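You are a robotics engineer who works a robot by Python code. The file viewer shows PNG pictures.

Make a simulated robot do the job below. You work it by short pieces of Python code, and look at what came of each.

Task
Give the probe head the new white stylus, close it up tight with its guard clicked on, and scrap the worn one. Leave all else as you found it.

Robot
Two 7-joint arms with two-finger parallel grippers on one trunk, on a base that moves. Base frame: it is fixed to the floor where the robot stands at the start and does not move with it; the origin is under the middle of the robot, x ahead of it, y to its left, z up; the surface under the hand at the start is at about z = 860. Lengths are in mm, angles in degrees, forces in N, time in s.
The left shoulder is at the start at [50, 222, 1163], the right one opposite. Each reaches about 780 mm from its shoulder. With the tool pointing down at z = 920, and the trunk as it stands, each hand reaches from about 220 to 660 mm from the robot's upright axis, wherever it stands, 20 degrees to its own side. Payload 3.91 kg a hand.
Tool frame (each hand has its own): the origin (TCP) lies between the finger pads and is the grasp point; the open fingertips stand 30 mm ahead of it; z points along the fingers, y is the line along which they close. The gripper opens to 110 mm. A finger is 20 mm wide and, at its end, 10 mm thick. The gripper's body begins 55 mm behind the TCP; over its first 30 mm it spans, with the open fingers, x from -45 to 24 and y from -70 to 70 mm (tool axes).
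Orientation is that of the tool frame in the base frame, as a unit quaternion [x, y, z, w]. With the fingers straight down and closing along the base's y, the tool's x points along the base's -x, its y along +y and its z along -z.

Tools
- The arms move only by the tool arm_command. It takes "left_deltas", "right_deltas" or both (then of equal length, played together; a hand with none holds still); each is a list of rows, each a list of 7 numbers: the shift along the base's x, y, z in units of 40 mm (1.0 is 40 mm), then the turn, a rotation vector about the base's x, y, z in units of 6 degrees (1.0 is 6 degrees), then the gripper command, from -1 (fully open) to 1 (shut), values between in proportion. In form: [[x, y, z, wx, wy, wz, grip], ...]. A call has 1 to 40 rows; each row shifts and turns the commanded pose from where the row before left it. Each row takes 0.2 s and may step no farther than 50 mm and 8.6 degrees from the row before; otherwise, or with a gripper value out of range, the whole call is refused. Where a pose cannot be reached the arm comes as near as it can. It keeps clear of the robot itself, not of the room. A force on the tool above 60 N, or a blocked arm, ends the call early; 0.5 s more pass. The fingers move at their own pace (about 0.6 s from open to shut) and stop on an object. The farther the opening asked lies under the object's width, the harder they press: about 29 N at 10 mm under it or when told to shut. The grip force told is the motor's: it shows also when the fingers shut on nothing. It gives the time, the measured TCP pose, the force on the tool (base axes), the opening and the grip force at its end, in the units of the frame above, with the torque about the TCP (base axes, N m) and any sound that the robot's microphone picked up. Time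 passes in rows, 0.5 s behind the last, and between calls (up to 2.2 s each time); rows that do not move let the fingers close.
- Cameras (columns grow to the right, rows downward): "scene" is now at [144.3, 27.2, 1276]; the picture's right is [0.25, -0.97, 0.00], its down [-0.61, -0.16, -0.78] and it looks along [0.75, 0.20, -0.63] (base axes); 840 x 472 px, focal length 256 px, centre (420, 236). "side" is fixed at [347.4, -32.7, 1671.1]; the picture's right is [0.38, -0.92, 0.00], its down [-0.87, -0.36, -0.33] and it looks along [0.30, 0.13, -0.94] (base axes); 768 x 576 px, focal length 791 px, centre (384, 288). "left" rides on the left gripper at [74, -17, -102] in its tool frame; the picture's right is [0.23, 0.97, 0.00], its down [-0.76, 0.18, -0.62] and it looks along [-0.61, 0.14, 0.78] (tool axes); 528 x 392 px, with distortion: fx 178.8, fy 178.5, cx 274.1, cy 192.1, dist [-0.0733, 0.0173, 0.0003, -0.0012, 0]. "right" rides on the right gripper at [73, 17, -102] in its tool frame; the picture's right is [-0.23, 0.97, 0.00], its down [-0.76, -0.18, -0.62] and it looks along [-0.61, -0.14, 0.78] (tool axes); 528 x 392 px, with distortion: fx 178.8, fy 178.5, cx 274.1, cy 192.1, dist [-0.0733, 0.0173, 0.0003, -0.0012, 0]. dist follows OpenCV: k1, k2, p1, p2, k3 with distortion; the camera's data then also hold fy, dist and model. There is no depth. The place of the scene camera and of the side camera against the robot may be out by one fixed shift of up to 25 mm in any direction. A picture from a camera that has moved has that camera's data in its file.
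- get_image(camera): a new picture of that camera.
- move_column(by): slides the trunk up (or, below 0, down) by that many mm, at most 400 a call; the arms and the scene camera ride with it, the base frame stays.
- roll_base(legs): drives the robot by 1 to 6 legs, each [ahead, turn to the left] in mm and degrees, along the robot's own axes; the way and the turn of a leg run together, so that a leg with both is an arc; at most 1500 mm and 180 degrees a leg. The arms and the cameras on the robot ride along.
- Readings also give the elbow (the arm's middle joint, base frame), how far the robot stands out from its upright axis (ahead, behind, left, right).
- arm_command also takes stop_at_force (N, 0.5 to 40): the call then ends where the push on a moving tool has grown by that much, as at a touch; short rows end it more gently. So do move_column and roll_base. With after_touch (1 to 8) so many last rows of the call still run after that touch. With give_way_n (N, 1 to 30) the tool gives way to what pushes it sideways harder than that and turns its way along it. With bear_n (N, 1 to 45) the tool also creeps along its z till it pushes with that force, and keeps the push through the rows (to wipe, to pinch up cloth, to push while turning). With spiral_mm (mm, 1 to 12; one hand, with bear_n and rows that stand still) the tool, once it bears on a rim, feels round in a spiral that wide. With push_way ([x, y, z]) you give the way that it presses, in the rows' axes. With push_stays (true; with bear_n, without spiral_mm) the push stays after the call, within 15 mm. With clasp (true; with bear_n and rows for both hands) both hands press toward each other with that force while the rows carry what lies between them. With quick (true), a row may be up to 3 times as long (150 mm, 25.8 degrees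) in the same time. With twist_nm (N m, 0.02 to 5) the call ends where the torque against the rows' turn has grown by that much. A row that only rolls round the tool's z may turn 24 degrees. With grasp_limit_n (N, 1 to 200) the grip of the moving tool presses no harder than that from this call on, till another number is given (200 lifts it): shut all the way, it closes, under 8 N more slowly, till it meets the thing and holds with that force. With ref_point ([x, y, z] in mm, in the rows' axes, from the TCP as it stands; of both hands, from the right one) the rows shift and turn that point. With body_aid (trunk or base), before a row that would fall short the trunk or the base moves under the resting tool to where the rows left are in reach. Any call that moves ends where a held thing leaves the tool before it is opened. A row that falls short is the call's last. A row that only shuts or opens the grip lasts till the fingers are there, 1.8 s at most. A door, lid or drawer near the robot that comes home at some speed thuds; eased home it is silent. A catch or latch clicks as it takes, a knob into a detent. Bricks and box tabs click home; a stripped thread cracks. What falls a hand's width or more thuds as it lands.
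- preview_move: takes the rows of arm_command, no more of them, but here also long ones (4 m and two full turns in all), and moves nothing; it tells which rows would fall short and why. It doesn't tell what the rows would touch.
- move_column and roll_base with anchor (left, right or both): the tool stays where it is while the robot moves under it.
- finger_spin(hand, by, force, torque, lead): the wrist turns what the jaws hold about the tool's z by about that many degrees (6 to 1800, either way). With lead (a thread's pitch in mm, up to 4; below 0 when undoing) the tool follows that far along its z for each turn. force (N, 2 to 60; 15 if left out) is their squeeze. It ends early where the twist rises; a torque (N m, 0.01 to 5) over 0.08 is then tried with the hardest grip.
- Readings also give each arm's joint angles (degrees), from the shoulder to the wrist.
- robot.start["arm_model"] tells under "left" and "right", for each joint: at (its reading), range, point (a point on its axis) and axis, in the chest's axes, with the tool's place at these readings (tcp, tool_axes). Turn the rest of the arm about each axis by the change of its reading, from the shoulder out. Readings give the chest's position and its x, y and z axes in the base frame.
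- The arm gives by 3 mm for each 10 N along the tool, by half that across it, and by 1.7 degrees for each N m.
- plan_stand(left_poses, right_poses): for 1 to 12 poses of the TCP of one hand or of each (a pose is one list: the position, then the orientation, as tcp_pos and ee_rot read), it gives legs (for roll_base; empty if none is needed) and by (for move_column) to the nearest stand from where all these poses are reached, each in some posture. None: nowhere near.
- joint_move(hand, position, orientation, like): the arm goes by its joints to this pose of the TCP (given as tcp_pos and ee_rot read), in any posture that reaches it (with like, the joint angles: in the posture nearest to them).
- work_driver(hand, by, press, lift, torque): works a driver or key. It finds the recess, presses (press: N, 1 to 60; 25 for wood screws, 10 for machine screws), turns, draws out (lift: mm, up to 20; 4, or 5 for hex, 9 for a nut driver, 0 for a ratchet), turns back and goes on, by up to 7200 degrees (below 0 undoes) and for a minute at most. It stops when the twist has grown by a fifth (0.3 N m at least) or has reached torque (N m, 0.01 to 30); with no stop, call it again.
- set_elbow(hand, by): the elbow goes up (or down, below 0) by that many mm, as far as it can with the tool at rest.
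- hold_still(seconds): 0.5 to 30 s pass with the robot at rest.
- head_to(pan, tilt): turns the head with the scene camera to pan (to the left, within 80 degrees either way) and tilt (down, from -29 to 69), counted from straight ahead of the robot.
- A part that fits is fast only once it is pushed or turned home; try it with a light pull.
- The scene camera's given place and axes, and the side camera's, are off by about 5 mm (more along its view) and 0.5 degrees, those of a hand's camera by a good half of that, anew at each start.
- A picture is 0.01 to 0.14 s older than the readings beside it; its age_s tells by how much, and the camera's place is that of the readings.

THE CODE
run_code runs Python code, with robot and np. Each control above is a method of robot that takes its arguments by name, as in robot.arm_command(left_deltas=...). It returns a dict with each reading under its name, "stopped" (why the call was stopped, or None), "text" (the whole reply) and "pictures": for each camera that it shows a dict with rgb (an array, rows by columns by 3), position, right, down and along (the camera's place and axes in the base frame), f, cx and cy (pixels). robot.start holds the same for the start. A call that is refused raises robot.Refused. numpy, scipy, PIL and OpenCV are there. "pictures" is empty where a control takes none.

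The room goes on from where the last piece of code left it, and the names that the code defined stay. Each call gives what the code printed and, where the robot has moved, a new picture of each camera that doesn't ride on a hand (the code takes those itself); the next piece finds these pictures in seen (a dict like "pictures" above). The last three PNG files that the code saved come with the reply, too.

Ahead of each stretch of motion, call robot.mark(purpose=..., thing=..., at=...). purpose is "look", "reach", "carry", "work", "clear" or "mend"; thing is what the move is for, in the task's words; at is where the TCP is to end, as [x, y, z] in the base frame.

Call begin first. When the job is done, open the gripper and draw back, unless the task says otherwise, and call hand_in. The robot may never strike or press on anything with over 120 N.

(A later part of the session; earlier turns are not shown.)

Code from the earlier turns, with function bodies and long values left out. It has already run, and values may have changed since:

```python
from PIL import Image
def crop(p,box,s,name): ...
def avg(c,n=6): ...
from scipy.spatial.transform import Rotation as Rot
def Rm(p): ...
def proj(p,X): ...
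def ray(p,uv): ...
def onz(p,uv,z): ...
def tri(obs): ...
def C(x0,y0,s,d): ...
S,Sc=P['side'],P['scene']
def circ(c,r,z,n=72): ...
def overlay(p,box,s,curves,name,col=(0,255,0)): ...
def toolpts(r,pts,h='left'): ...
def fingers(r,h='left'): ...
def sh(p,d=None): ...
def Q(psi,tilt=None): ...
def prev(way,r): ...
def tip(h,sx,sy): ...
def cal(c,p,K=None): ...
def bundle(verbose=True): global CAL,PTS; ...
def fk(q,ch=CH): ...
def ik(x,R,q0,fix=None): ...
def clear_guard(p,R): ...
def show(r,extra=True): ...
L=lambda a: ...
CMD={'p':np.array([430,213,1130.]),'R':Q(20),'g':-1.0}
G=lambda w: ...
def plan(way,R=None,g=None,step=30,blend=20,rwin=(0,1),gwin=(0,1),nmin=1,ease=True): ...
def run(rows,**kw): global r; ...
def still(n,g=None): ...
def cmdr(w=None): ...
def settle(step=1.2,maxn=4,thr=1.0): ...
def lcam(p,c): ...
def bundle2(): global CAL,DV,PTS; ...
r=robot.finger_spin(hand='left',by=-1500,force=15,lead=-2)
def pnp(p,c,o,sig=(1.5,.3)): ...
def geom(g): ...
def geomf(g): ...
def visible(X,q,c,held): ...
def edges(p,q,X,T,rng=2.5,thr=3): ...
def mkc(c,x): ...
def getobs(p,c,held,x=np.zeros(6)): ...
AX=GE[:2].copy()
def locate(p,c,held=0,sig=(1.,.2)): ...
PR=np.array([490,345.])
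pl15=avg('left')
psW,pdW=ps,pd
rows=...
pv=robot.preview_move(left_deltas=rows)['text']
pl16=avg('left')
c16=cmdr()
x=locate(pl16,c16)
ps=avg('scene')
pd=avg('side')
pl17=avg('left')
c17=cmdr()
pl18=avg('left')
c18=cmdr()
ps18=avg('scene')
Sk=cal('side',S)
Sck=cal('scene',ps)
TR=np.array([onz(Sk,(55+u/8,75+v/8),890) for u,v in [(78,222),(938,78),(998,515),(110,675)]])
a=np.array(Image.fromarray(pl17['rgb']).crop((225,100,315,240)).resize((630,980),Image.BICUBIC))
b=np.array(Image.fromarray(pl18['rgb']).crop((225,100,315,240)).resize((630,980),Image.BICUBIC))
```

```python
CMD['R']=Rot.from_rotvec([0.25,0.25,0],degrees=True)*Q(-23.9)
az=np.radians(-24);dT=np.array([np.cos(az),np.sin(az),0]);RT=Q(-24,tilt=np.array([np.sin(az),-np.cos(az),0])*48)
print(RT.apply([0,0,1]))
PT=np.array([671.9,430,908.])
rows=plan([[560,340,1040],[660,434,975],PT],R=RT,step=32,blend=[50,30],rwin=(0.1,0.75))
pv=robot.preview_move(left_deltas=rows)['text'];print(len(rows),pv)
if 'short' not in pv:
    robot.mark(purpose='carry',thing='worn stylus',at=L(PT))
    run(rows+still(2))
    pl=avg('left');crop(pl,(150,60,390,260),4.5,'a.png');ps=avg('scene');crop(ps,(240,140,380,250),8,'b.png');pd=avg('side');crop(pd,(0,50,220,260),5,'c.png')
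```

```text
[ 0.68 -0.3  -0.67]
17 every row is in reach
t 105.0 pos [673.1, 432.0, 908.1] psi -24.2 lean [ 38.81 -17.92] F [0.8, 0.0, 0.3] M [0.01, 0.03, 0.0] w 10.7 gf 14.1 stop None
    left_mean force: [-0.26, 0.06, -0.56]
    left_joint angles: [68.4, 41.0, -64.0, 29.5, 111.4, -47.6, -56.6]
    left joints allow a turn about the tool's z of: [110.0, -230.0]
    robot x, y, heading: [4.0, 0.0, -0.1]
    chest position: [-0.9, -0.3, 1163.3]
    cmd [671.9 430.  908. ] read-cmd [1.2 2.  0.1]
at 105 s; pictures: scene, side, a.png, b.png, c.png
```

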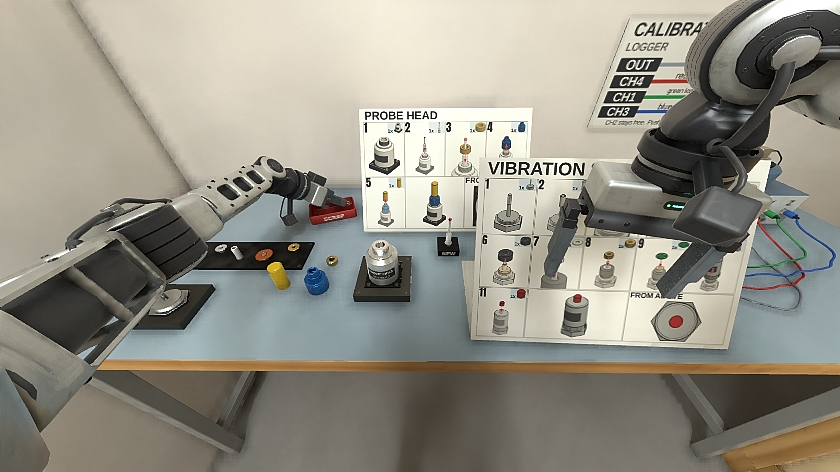

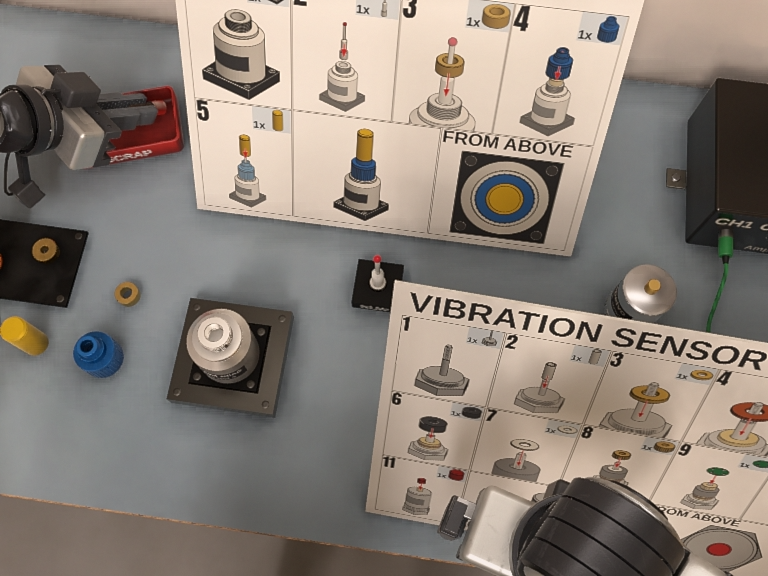

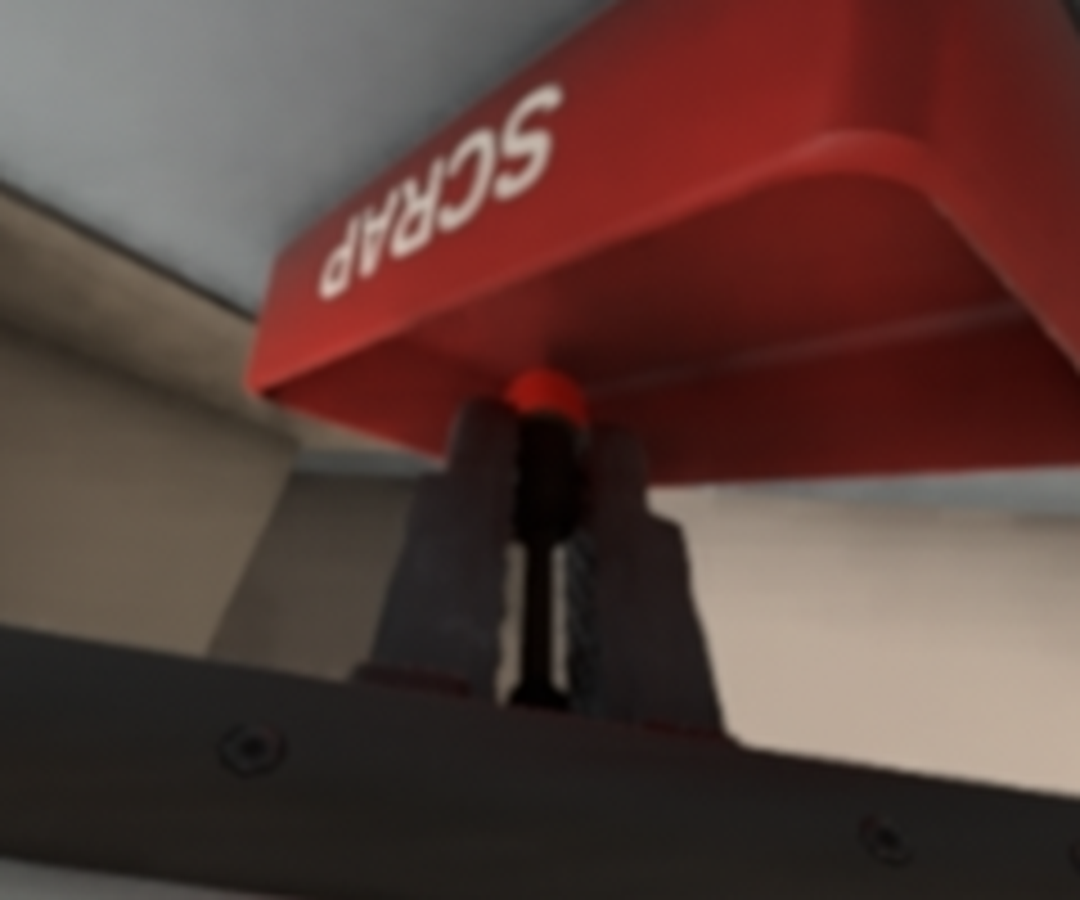

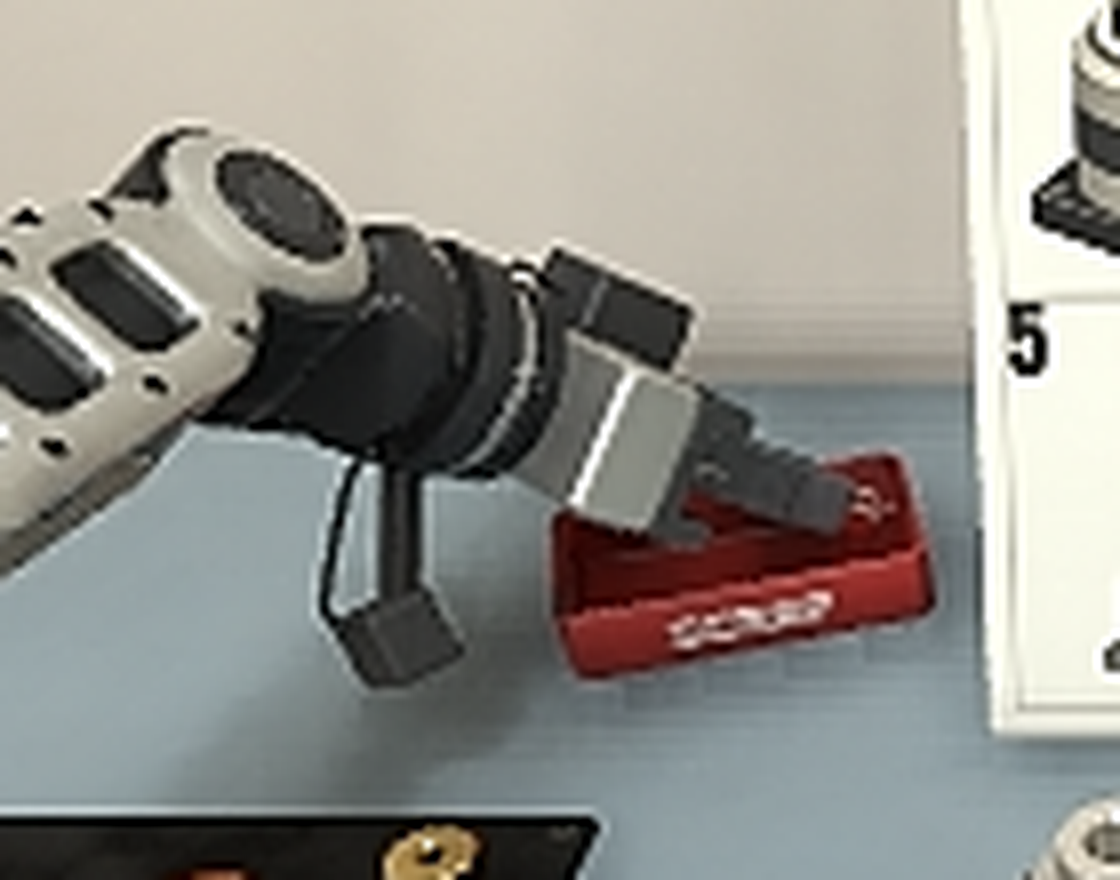

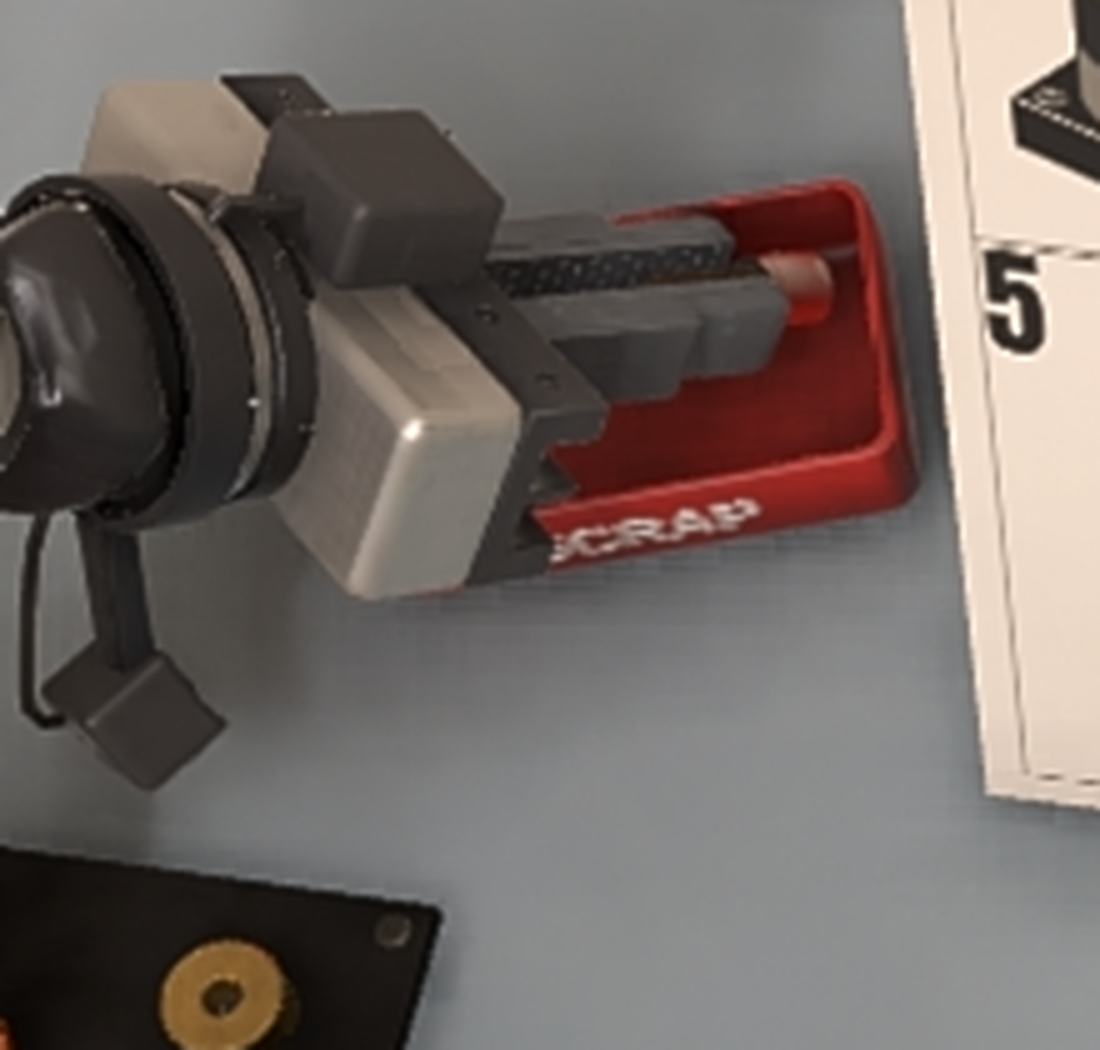

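```python
robot.mark(purpose='clear',thing='worn stylus',at=L(PT+[-1.5,-2,-1.5]))
run([[-1.5/40,-2/40,-1.5/40,0,0,0,1.0],[0,0,0,0,0,0,G(23)],[0,0,0,0,0,0,G(23)]])
NS=np.array([601.8,97.9])
rows=plan([[640,428,985],[572,270,1010],[*NS,1012],[*NS,995]],R=Q(-60),g=G(32),step=34,blend=[40,60,14],rwin=(0.12,0.7),gwin=(.3,.7))
pv=robot.preview_move(left_deltas=rows)['text'];print(len(rows),pv)
pl=avg('left');crop(pl,(150,60,390,260),4,'a.png');pd=avg('side');crop(pd,(0,50,220,260),5,'c.png')
```

```text
t 105.8 pos [670.7, 429.9, 907.7] psi -24.2 lean [ 38.81 -17.92] F [0.9, 0.1, -0.6] M [0.0, -0.04, 0.02] w 22.6 gf 0.0 stop None
    left_mean force: [0.34, -0.23, -0.2]
    left_joint angles: [67.8, 41.9, -64.2, 31.4, 111.1, -47.0, -55.4]
    left joints allow a turn about the tool's z of: [120.0, -230.0]
    robot x, y, heading: [4.0, 0.0, -0.1]
    chest position: [-0.9, -0.3, 1163.3]
    cmd [670.4 428.  906.5] read-cmd [0.3 1.9 1.2]
18 every row is in reach
at 106 s; pictures: scene, side, a.png, c.png
```

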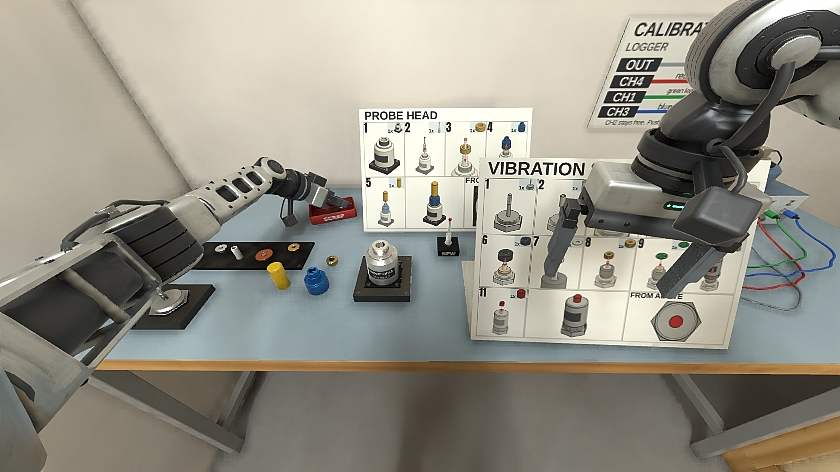

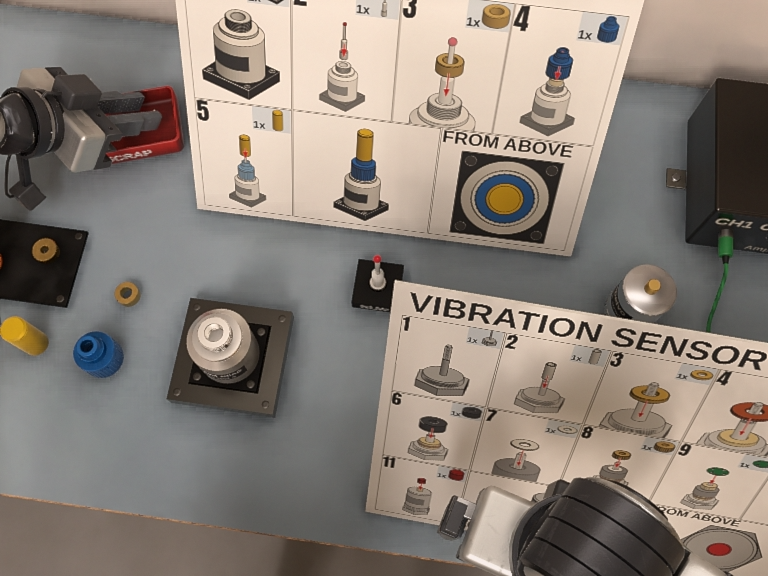

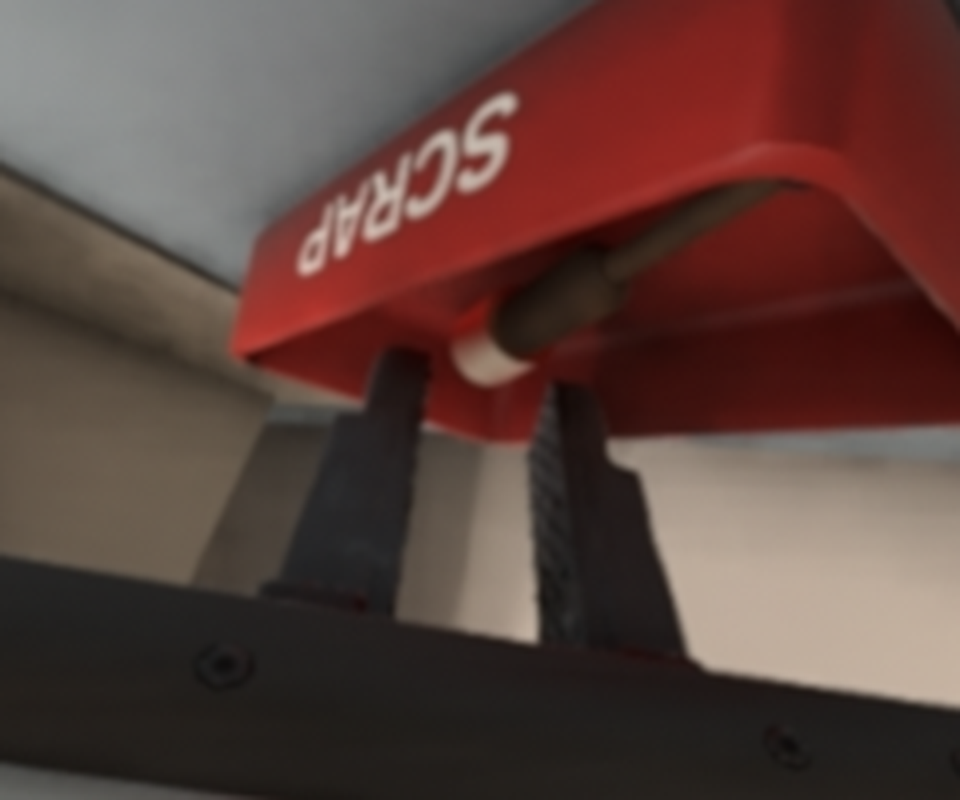

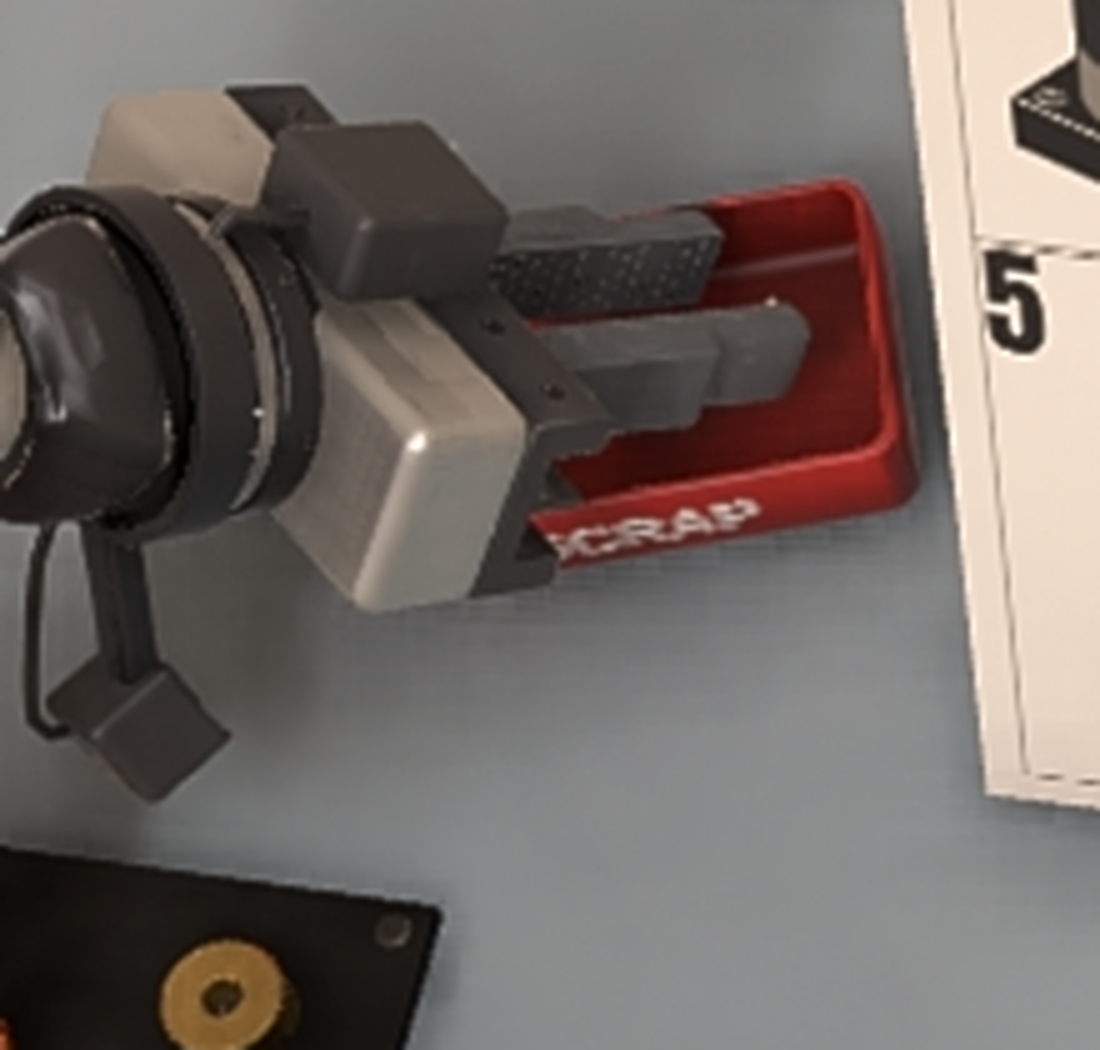

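```python
U=np.array([np.cos(np.radians(14.54)),np.sin(np.radians(14.54)),0]);Vv=np.array([-U[1],U[0],0])
HB=np.array([(x,y,z) for x in(-10,10) for y in(-32,32) for z in(30,0,-30)]+[(x,y,z) for x in(-26,26) for y in(-68,-34,0,34,68) for z in(-55,-80,-105)]+[(-55,y,z) for y in(-22,22) for z in(-60,-105)]+[(x,y,z) for x in(60,105) for y in(-42,5) for z in(-88,-130)]+[(45*np.cos(a),45*np.sin(a),z) for a in np.linspace(0,6.28,16) for z in(-110,-150,-190,-230)],float)
def rect_dist(X,o,e1,l1,e2,l2):
    Y=X-o;a=np.clip(Y@e1,0,l1);b=np.clip(Y@e2,0,l2);return np.linalg.norm(Y-a[:,None]*e1-b[:,None]*e2,axis=1).min()
Sk,Sck=cal('side',S),cal('scene',Sc)
vt=tri([(Sk,np.array((395,280))),(Sck,np.array((479.5,157.5)))])[0];vb=tri([(Sk,np.array((366,512))),(Sck,np.array((471,340)))])[0];up=(vt-vb)/np.linalg.norm(vt-vb);pb=onz(Sk,(197,208),862)
print(vt,vb,up,pb)
def clear(rows):
    p=CMD['p'].copy();R=CMD['R'];o=[]
    for w in rows:
        p=p+np.array(w[:3])*40;R=Rot.from_rotvec(np.array(w[3:6])*6,degrees=True)*R;X=p+R.apply(HB)
        o.append((rect_dist(X,vb,up,np.linalg.norm(vt-vb),-Vv,430),rect_dist(X,pb,up,310,-Vv,430),X[:,2].min()))
    return np.array(o).round()
cl=clear(rows);print(cl.T)
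if cl[:,:2].min()>18:
    robot.mark(purpose='reach',thing='new white stylus',at=L([*NS,915]))
    run(rows+still(2,G(32)))
    pl19=avg('left');c19=cmdr();ps=avg('scene');pd=avg('side')
    cur=[circ(NS,r_,z) for r_,z in [(8,880.5),(5.7,905.5)]]+[np.r_[NS,948.7]]
    overlay(cal('left',lcam(pl19,c19)),(205,60,335,200),8,cur,'a.png');crop(pl19,(0,0,528,392),2,'b.png');crop(pd,(55,75,195,180),6,'c.png')
```

```text
[ 529.08   51.7  1122.97] [380.59  17.33 862.73] [0.49 0.11 0.86] [610.88 323.13 862.  ]
[[361. 357. 352. 342. 323. 295. 265. 233. 200. 165. 131.  97.  68.  45.
   30.  25.  27.  32.]
 [ 63.  62.  55.  51.  45.  45.  41.  36.  53.  67.  76.  80.  82.  84.
   86.  87.  84.  80.]
 [888. 901. 916. 935. 951. 959. 962. 967. 971. 975. 978. 980. 981. 981.
  982. 982. 974. 965.]]
t 110.2 pos [600.7, 98.1, 994.0] psi -60.3 lean [-0.17 -0.3 ] F [-0.1, -0.2, 0.6] M [-0.02, 0.02, 0.01] w 32.2 gf 0.0 stop None
    left_mean force: [0.04, -0.15, 0.05]
    left_joint angles: [91.6, 6.4, -88.0, 38.5, 89.6, -92.6, -28.0]
    left joints allow a turn about the tool's z of: [140.0, -200.0]
    robot x, y, heading: [4.0, 0.0, -0.1]
    chest position: [-1.0, -0.2, 1162.8]
    cmd [601.8  97.9 995. ] read-cmd [-1.1  0.2 -1. ]
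at 110 s; pictures: scene, side, a.png, b.png, c.png
```

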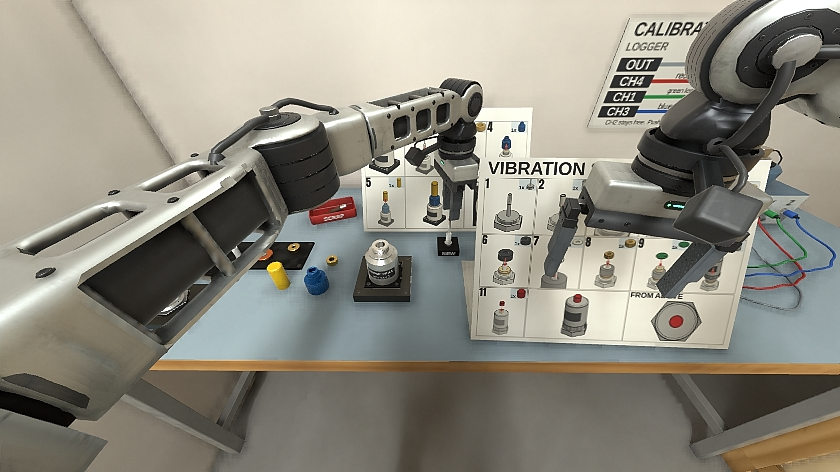

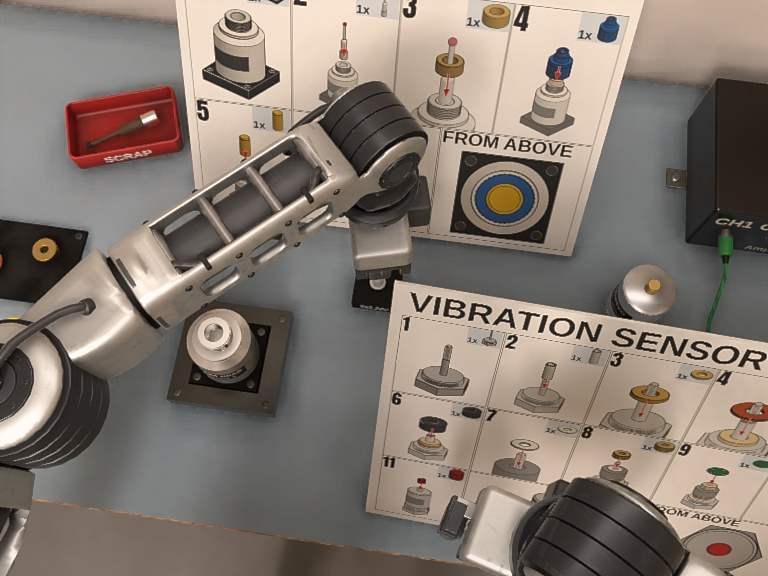

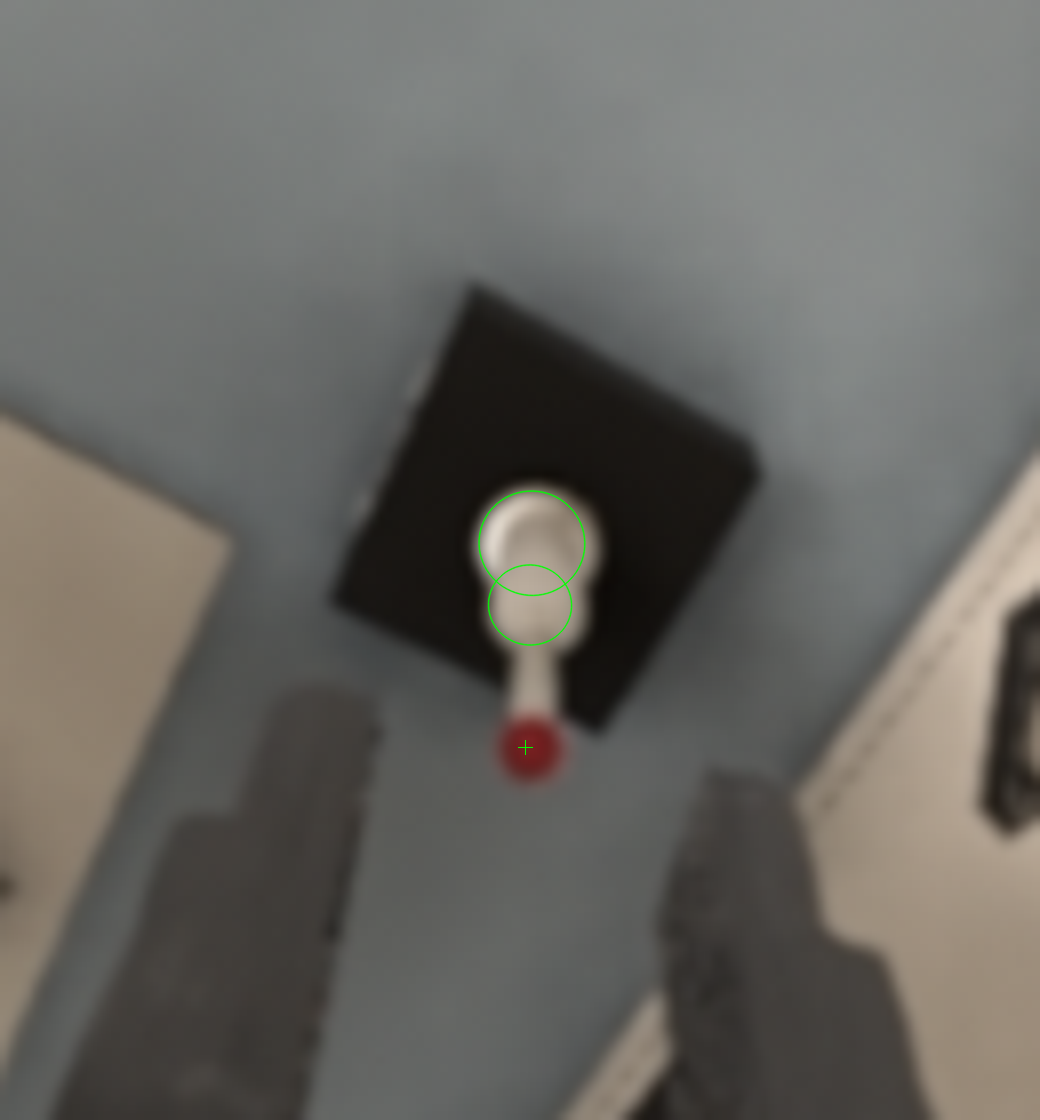

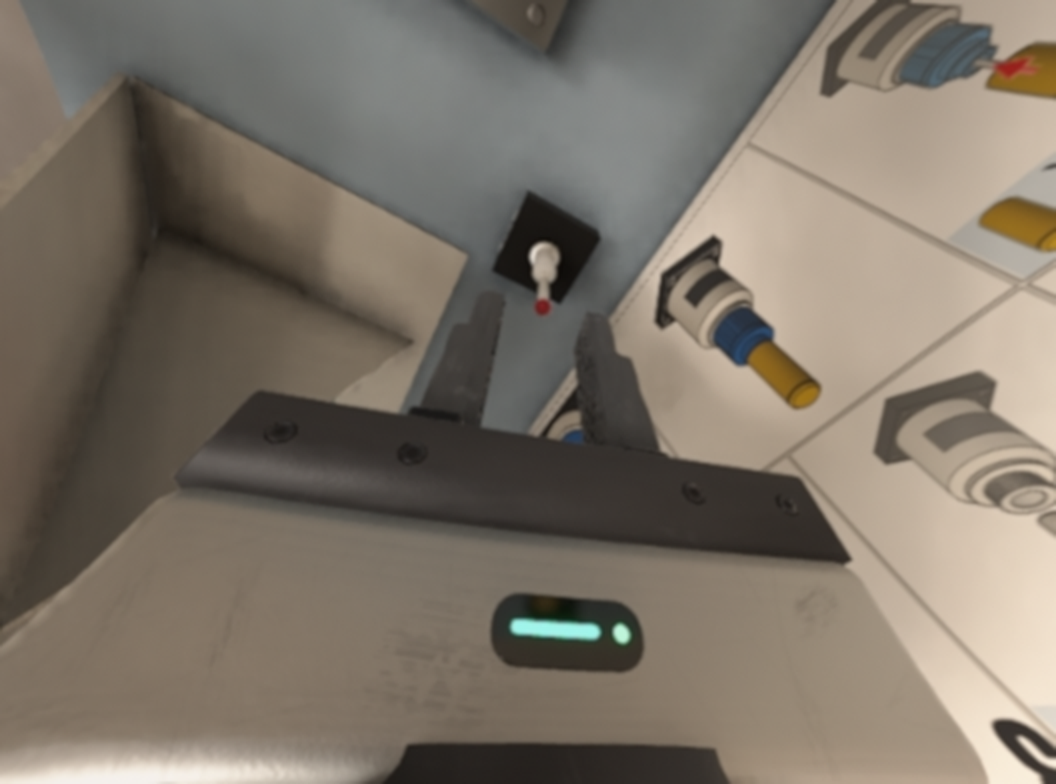

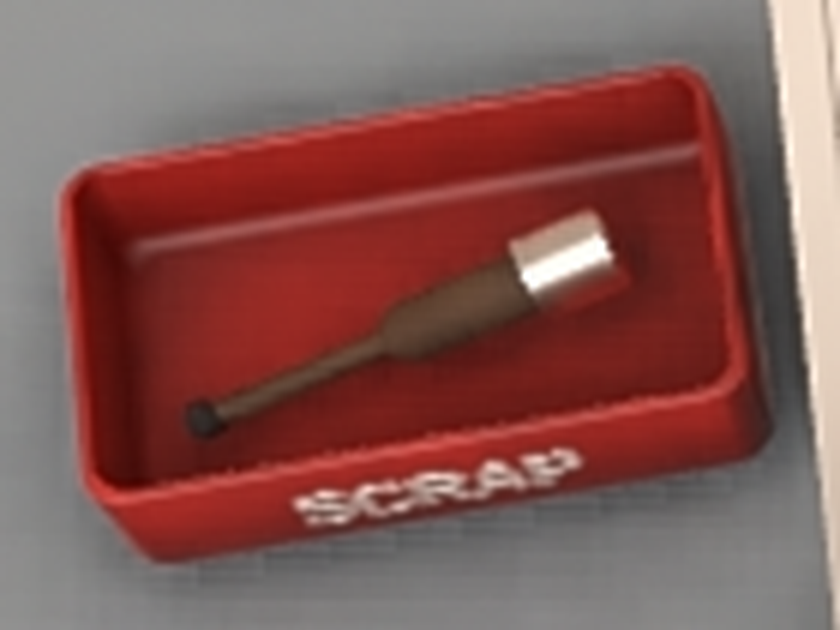

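```python
NS2=NS+0.55*np.array([.866,.5])
run(plan([[*NS2,915.5]],step=16)+still(2))
pl20=avg('left');c20=cmdr();ps=avg('scene')
cur=[circ(NS2,r_,z) for r_,z in [(8,880.5),(5.7,905.5)]]+[np.r_[NS2,948.7]]
overlay(cal('left',lcam(pl20,c20)),(205,100,335,240),7,cur,'a.png');overlay(cal('scene',ps),(420,200,480,265),14,fingers(c20),'b.png')
```

```text
t 112.1 pos [602.4, 98.9, 914.9] psi -60.3 lean [-0.17 -0.3 ] F [0.1, -0.6, -0.1] M [0.01, 0.0, 0.03] w 32.2 gf 0.2 stop None
    left_mean force: [-0.35, 0.06, -0.21]
    left_joint angles: [84.6, 5.3, -91.7, 36.0, 88.9, -84.3, -29.4]
    left joints allow a turn about the tool's z of: [140.0, -200.0]
    robot x, y, heading: [4.0, 0.0, -0.1]
    chest position: [-0.9, -0.3, 1163.2]
    cmd [602.28  98.18 915.5 ] read-cmd [ 0.12  0.72 -0.6 ]
at 112 s; pictures: scene, side, a.png, b.png
```

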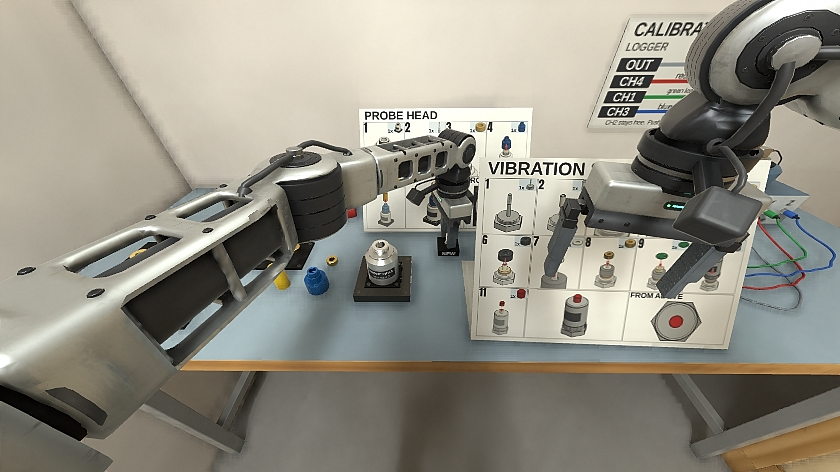

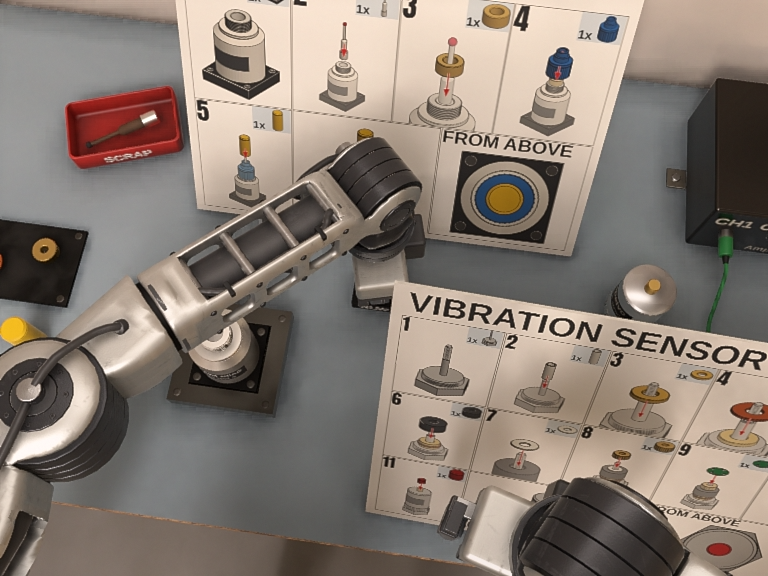

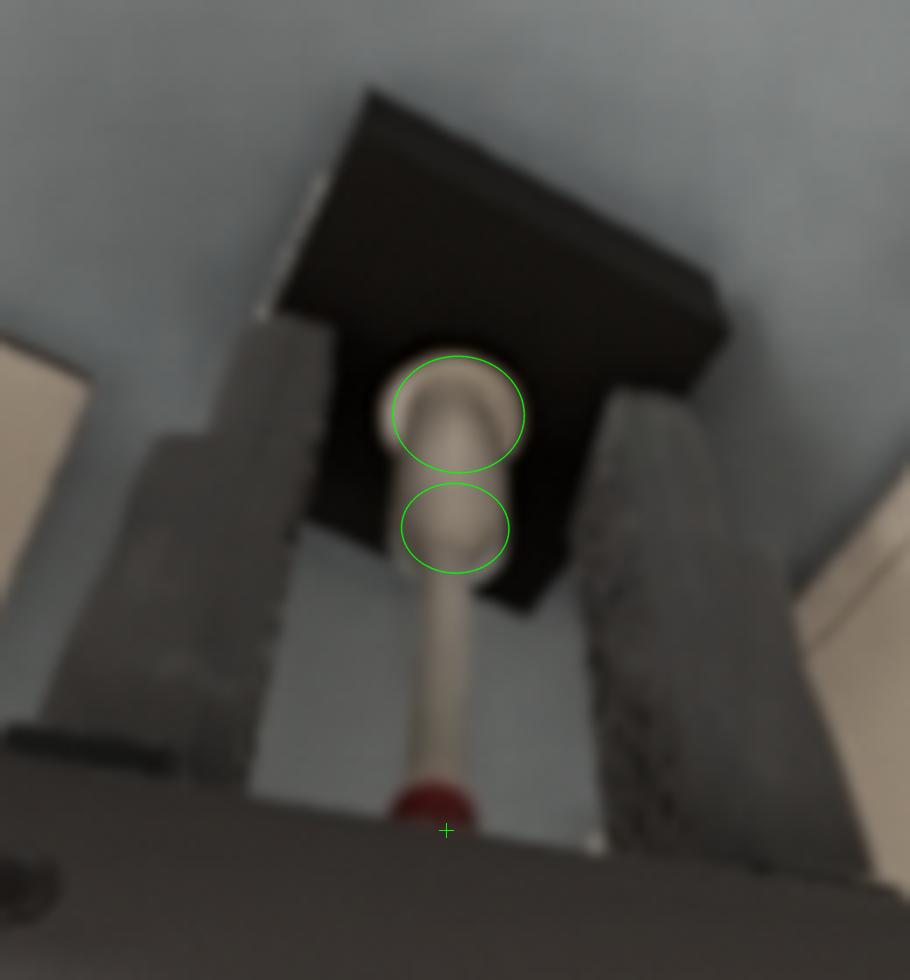

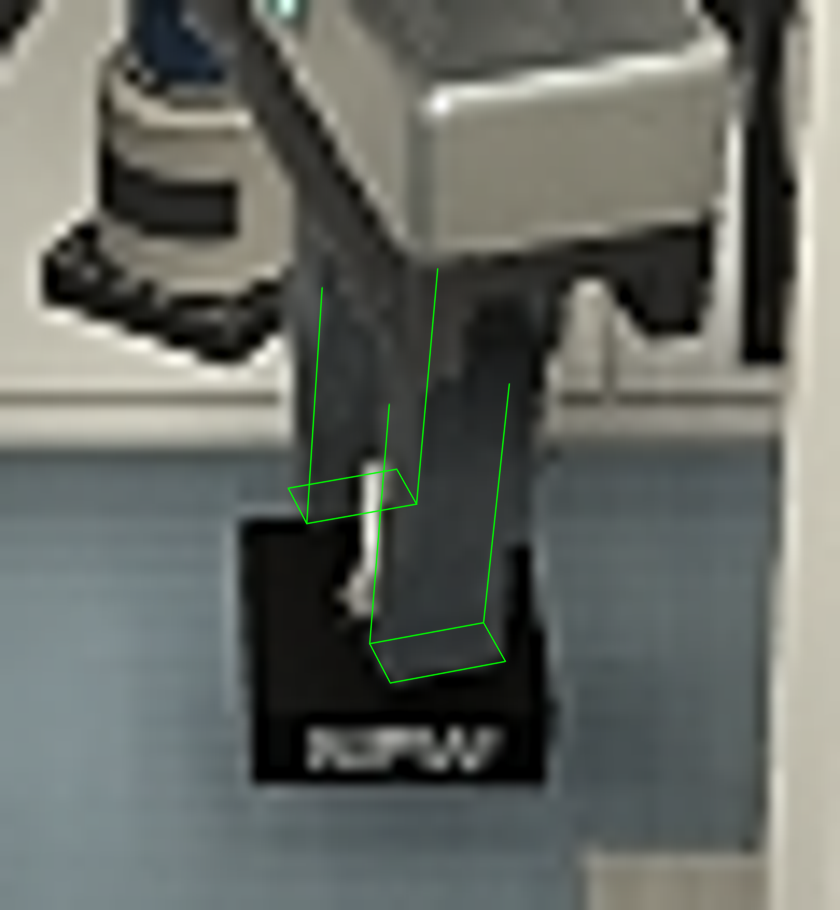

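```python
run([[-0.35/40,-0.2/40,0,0,0,0,G(20)],[0,0,0,0,0,0,1.0]]+still(1,1.0))
pl21=avg('left');c21=cmdr()
if 9.5<r['left_width']<12:
    robot.mark(purpose='carry',thing='new white stylus',at=L([*AX,995]))
    run([[0,0,d/40,0,0,0,1.0] for d in (2,4,6,8,10)])
    pl22=avg('left');c22=cmdr();ps=avg('scene')
    a=np.array(Image.fromarray(pl21['rgb']).crop((225,100,315,240)).resize((630,980),Image.BICUBIC));b=np.array(Image.fromarray(pl22['rgb']).crop((225,100,315,240)).resize((630,980),Image.BICUBIC));Image.fromarray(np.hstack([a,b])).save('a.png')
    crop(ps,(420,200,480,265),12,'b.png')
    rows=plan([[575,185,1025],[*AX,1052],[*AX,1020]],step=26,blend=[45,16])
    print(clear(rows).T,robot.preview_move(left_deltas=rows)['text'])
```

```text
t 113.9 pos [602.4, 98.8, 914.7] psi -60.3 lean [-0.07 -0.35] F [0.2, 0.7, -0.9] M [0.03, 0.03, -0.03] w 11.1 gf 14.3 stop None
    left_mean force: [0.38, 0.03, 0.16]
    left_joint angles: [84.5, 5.3, -91.7, 36.0, 88.9, -84.3, -29.4]
    left joints allow a turn about the tool's z of: [140.0, -200.0]
    robot x, y, heading: [4.0, 0.0, -0.1]
    chest position: [-0.9, -0.3, 1163.2]
    cmd [601.93  97.98 915.5 ] read-cmd [ 0.47  0.82 -0.8 ]
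t 115.4 pos [602.2, 98.5, 945.1] psi -60.2 lean [-0.17 -0.3 ] F [0.1, 1.5, 0.7] M [0.0, 0.02, 0.01] w 11.1 gf 14.2 stop None
    left_joint angles: [87.3, 6.1, -90.2, 37.9, 89.1, -87.6, -28.3]
    left joints allow a turn about the tool's z of: [140.0, -200.0]
    robot x, y, heading: [4.0, 0.0, -0.1]
    chest position: [-0.8, -0.3, 1163.2]
    cmd [601.93  97.98 945.5 ] read-cmd [ 0.27  0.52 -0.4 ]
[[  46.   49.   45.   44.   50.   61.   76.   86.   90.   95.  103.  107.
   107.  107.]
 [  57.   61.   67.   74.   82.   93.  109.  129.  149.  168.  185.  188.
   182.  178.]
 [ 920.  928.  938.  951.  965.  980.  994. 1003. 1009. 1015. 1019. 1009.
   997.  990.]] every row is in reach
at 115 s; pictures: scene, side, a.png, b.png
```

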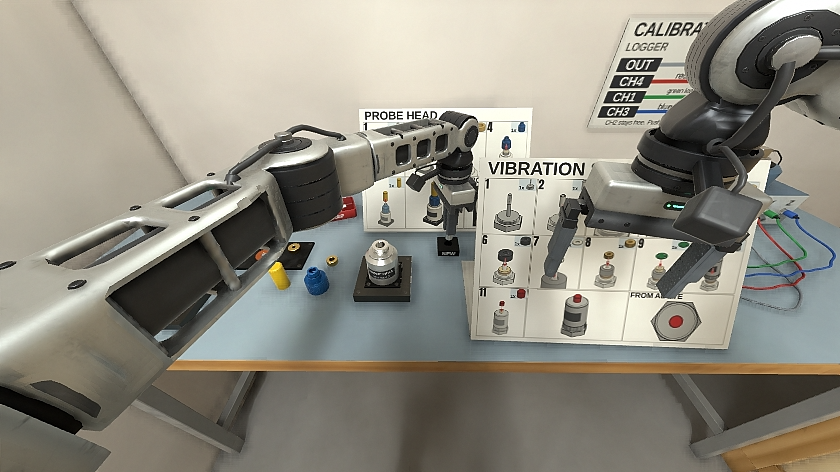

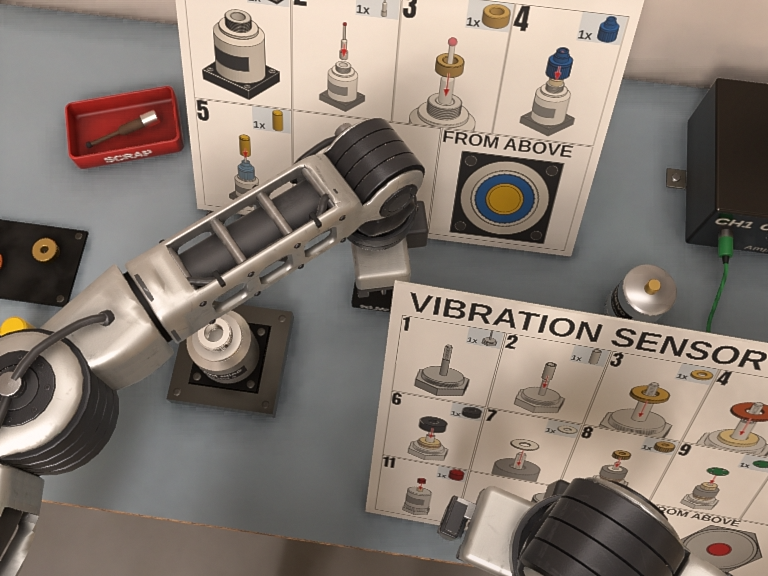

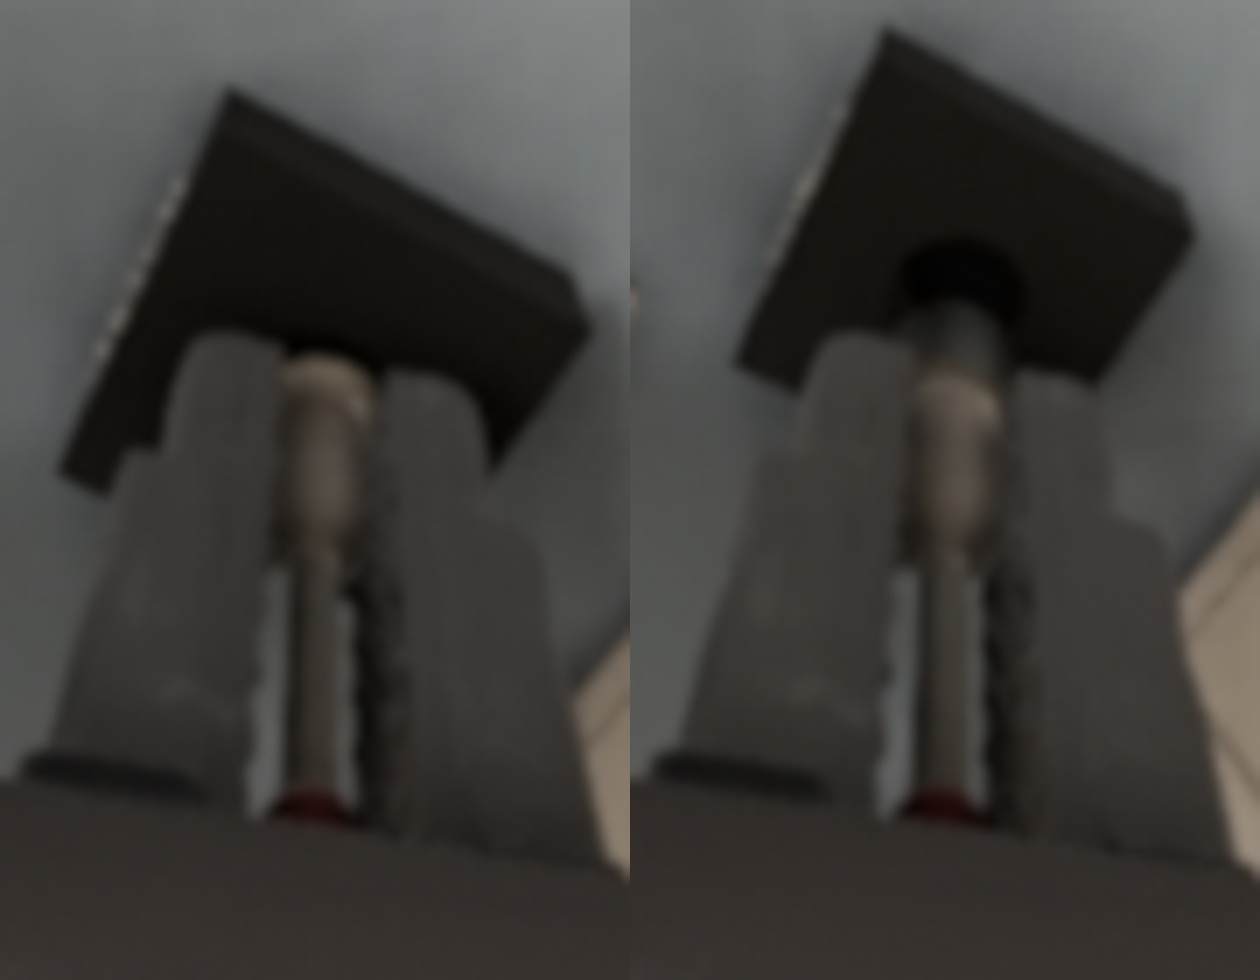

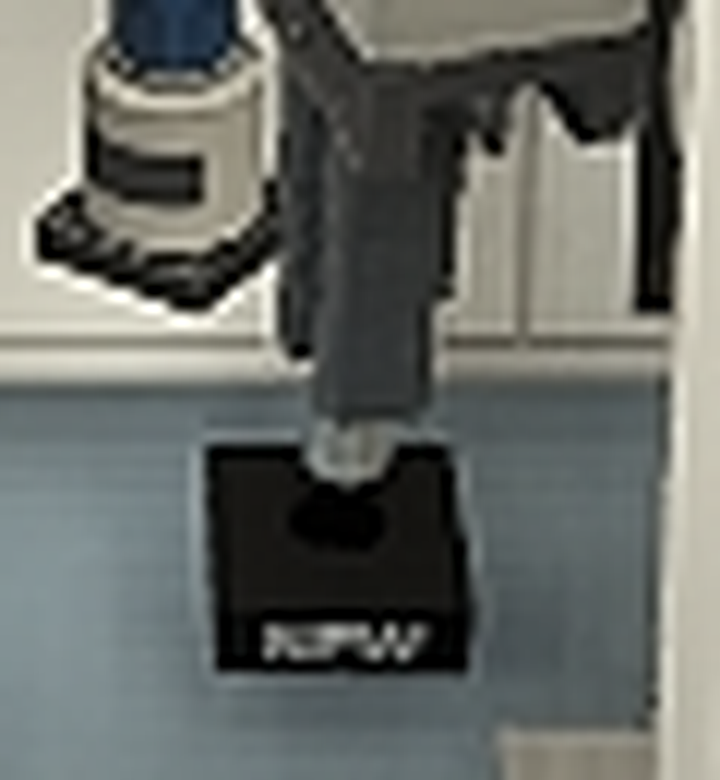

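```python
run(rows+still(2))
pl23=avg('left');c23=cmdr();x23=locate(pl23,c23,10);ps=avg('scene',10);pd=avg('side')
cc=mkc(c23,x23);zb=cc['left_tcp_pos'][2]-52
overlay(cal('left',lcam(pl23,cc)),(235,115,305,225),10,[circ(AX,r_,z) for r_,z in [(15,961),(8,zb)]],'a.png')
a=Image.fromarray(ps['rgb']).crop((362,222,398,262)).resize((720,800),Image.BICUBIC);b=Image.fromarray(ps18['rgb']).crop((362,222,398,262)).resize((720,800),Image.BICUBIC);Image.fromarray(np.hstack([a,b])).save('b.png')
a=Image.fromarray(pl23['rgb']).crop((235,115,305,225)).resize((700,1100),Image.BICUBIC);b=Image.fromarray(pl18['rgb']).crop((235,115,305,225)).resize((700,1100),Image.BICUBIC);Image.fromarray(np.hstack([a,b])).save('c.png')
```

```text
t 118.7 pos [470.5, 210.1, 1019.4] psi -60.3 lean [-0.27 -0.24] F [-0.2, 0.3, 0.3] M [0.04, 0.01, 0.03] w 11.1 gf 14.3 stop None
    left_mean force: [0.3, 0.12, 0.03]
    left_joint angles: [94.1, 45.0, -87.1, 95.3, 93.7, -95.4, -9.6]
    left joints allow a turn about the tool's z of: [160.0, -180.0]
    robot x, y, heading: [4.0, 0.0, -0.1]
    chest position: [0.2, 0.2, 1164.0]
    cmd [ 470.31  208.47 1020.  ] read-cmd [ 0.19  1.63 -0.6 ]
    locate [ 0.87 -0.16 -0.61  0.17  0.31 -0.07] n 120 med 0.11
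at 119 s; pictures: scene, side, a.png, b.png, c.png
```

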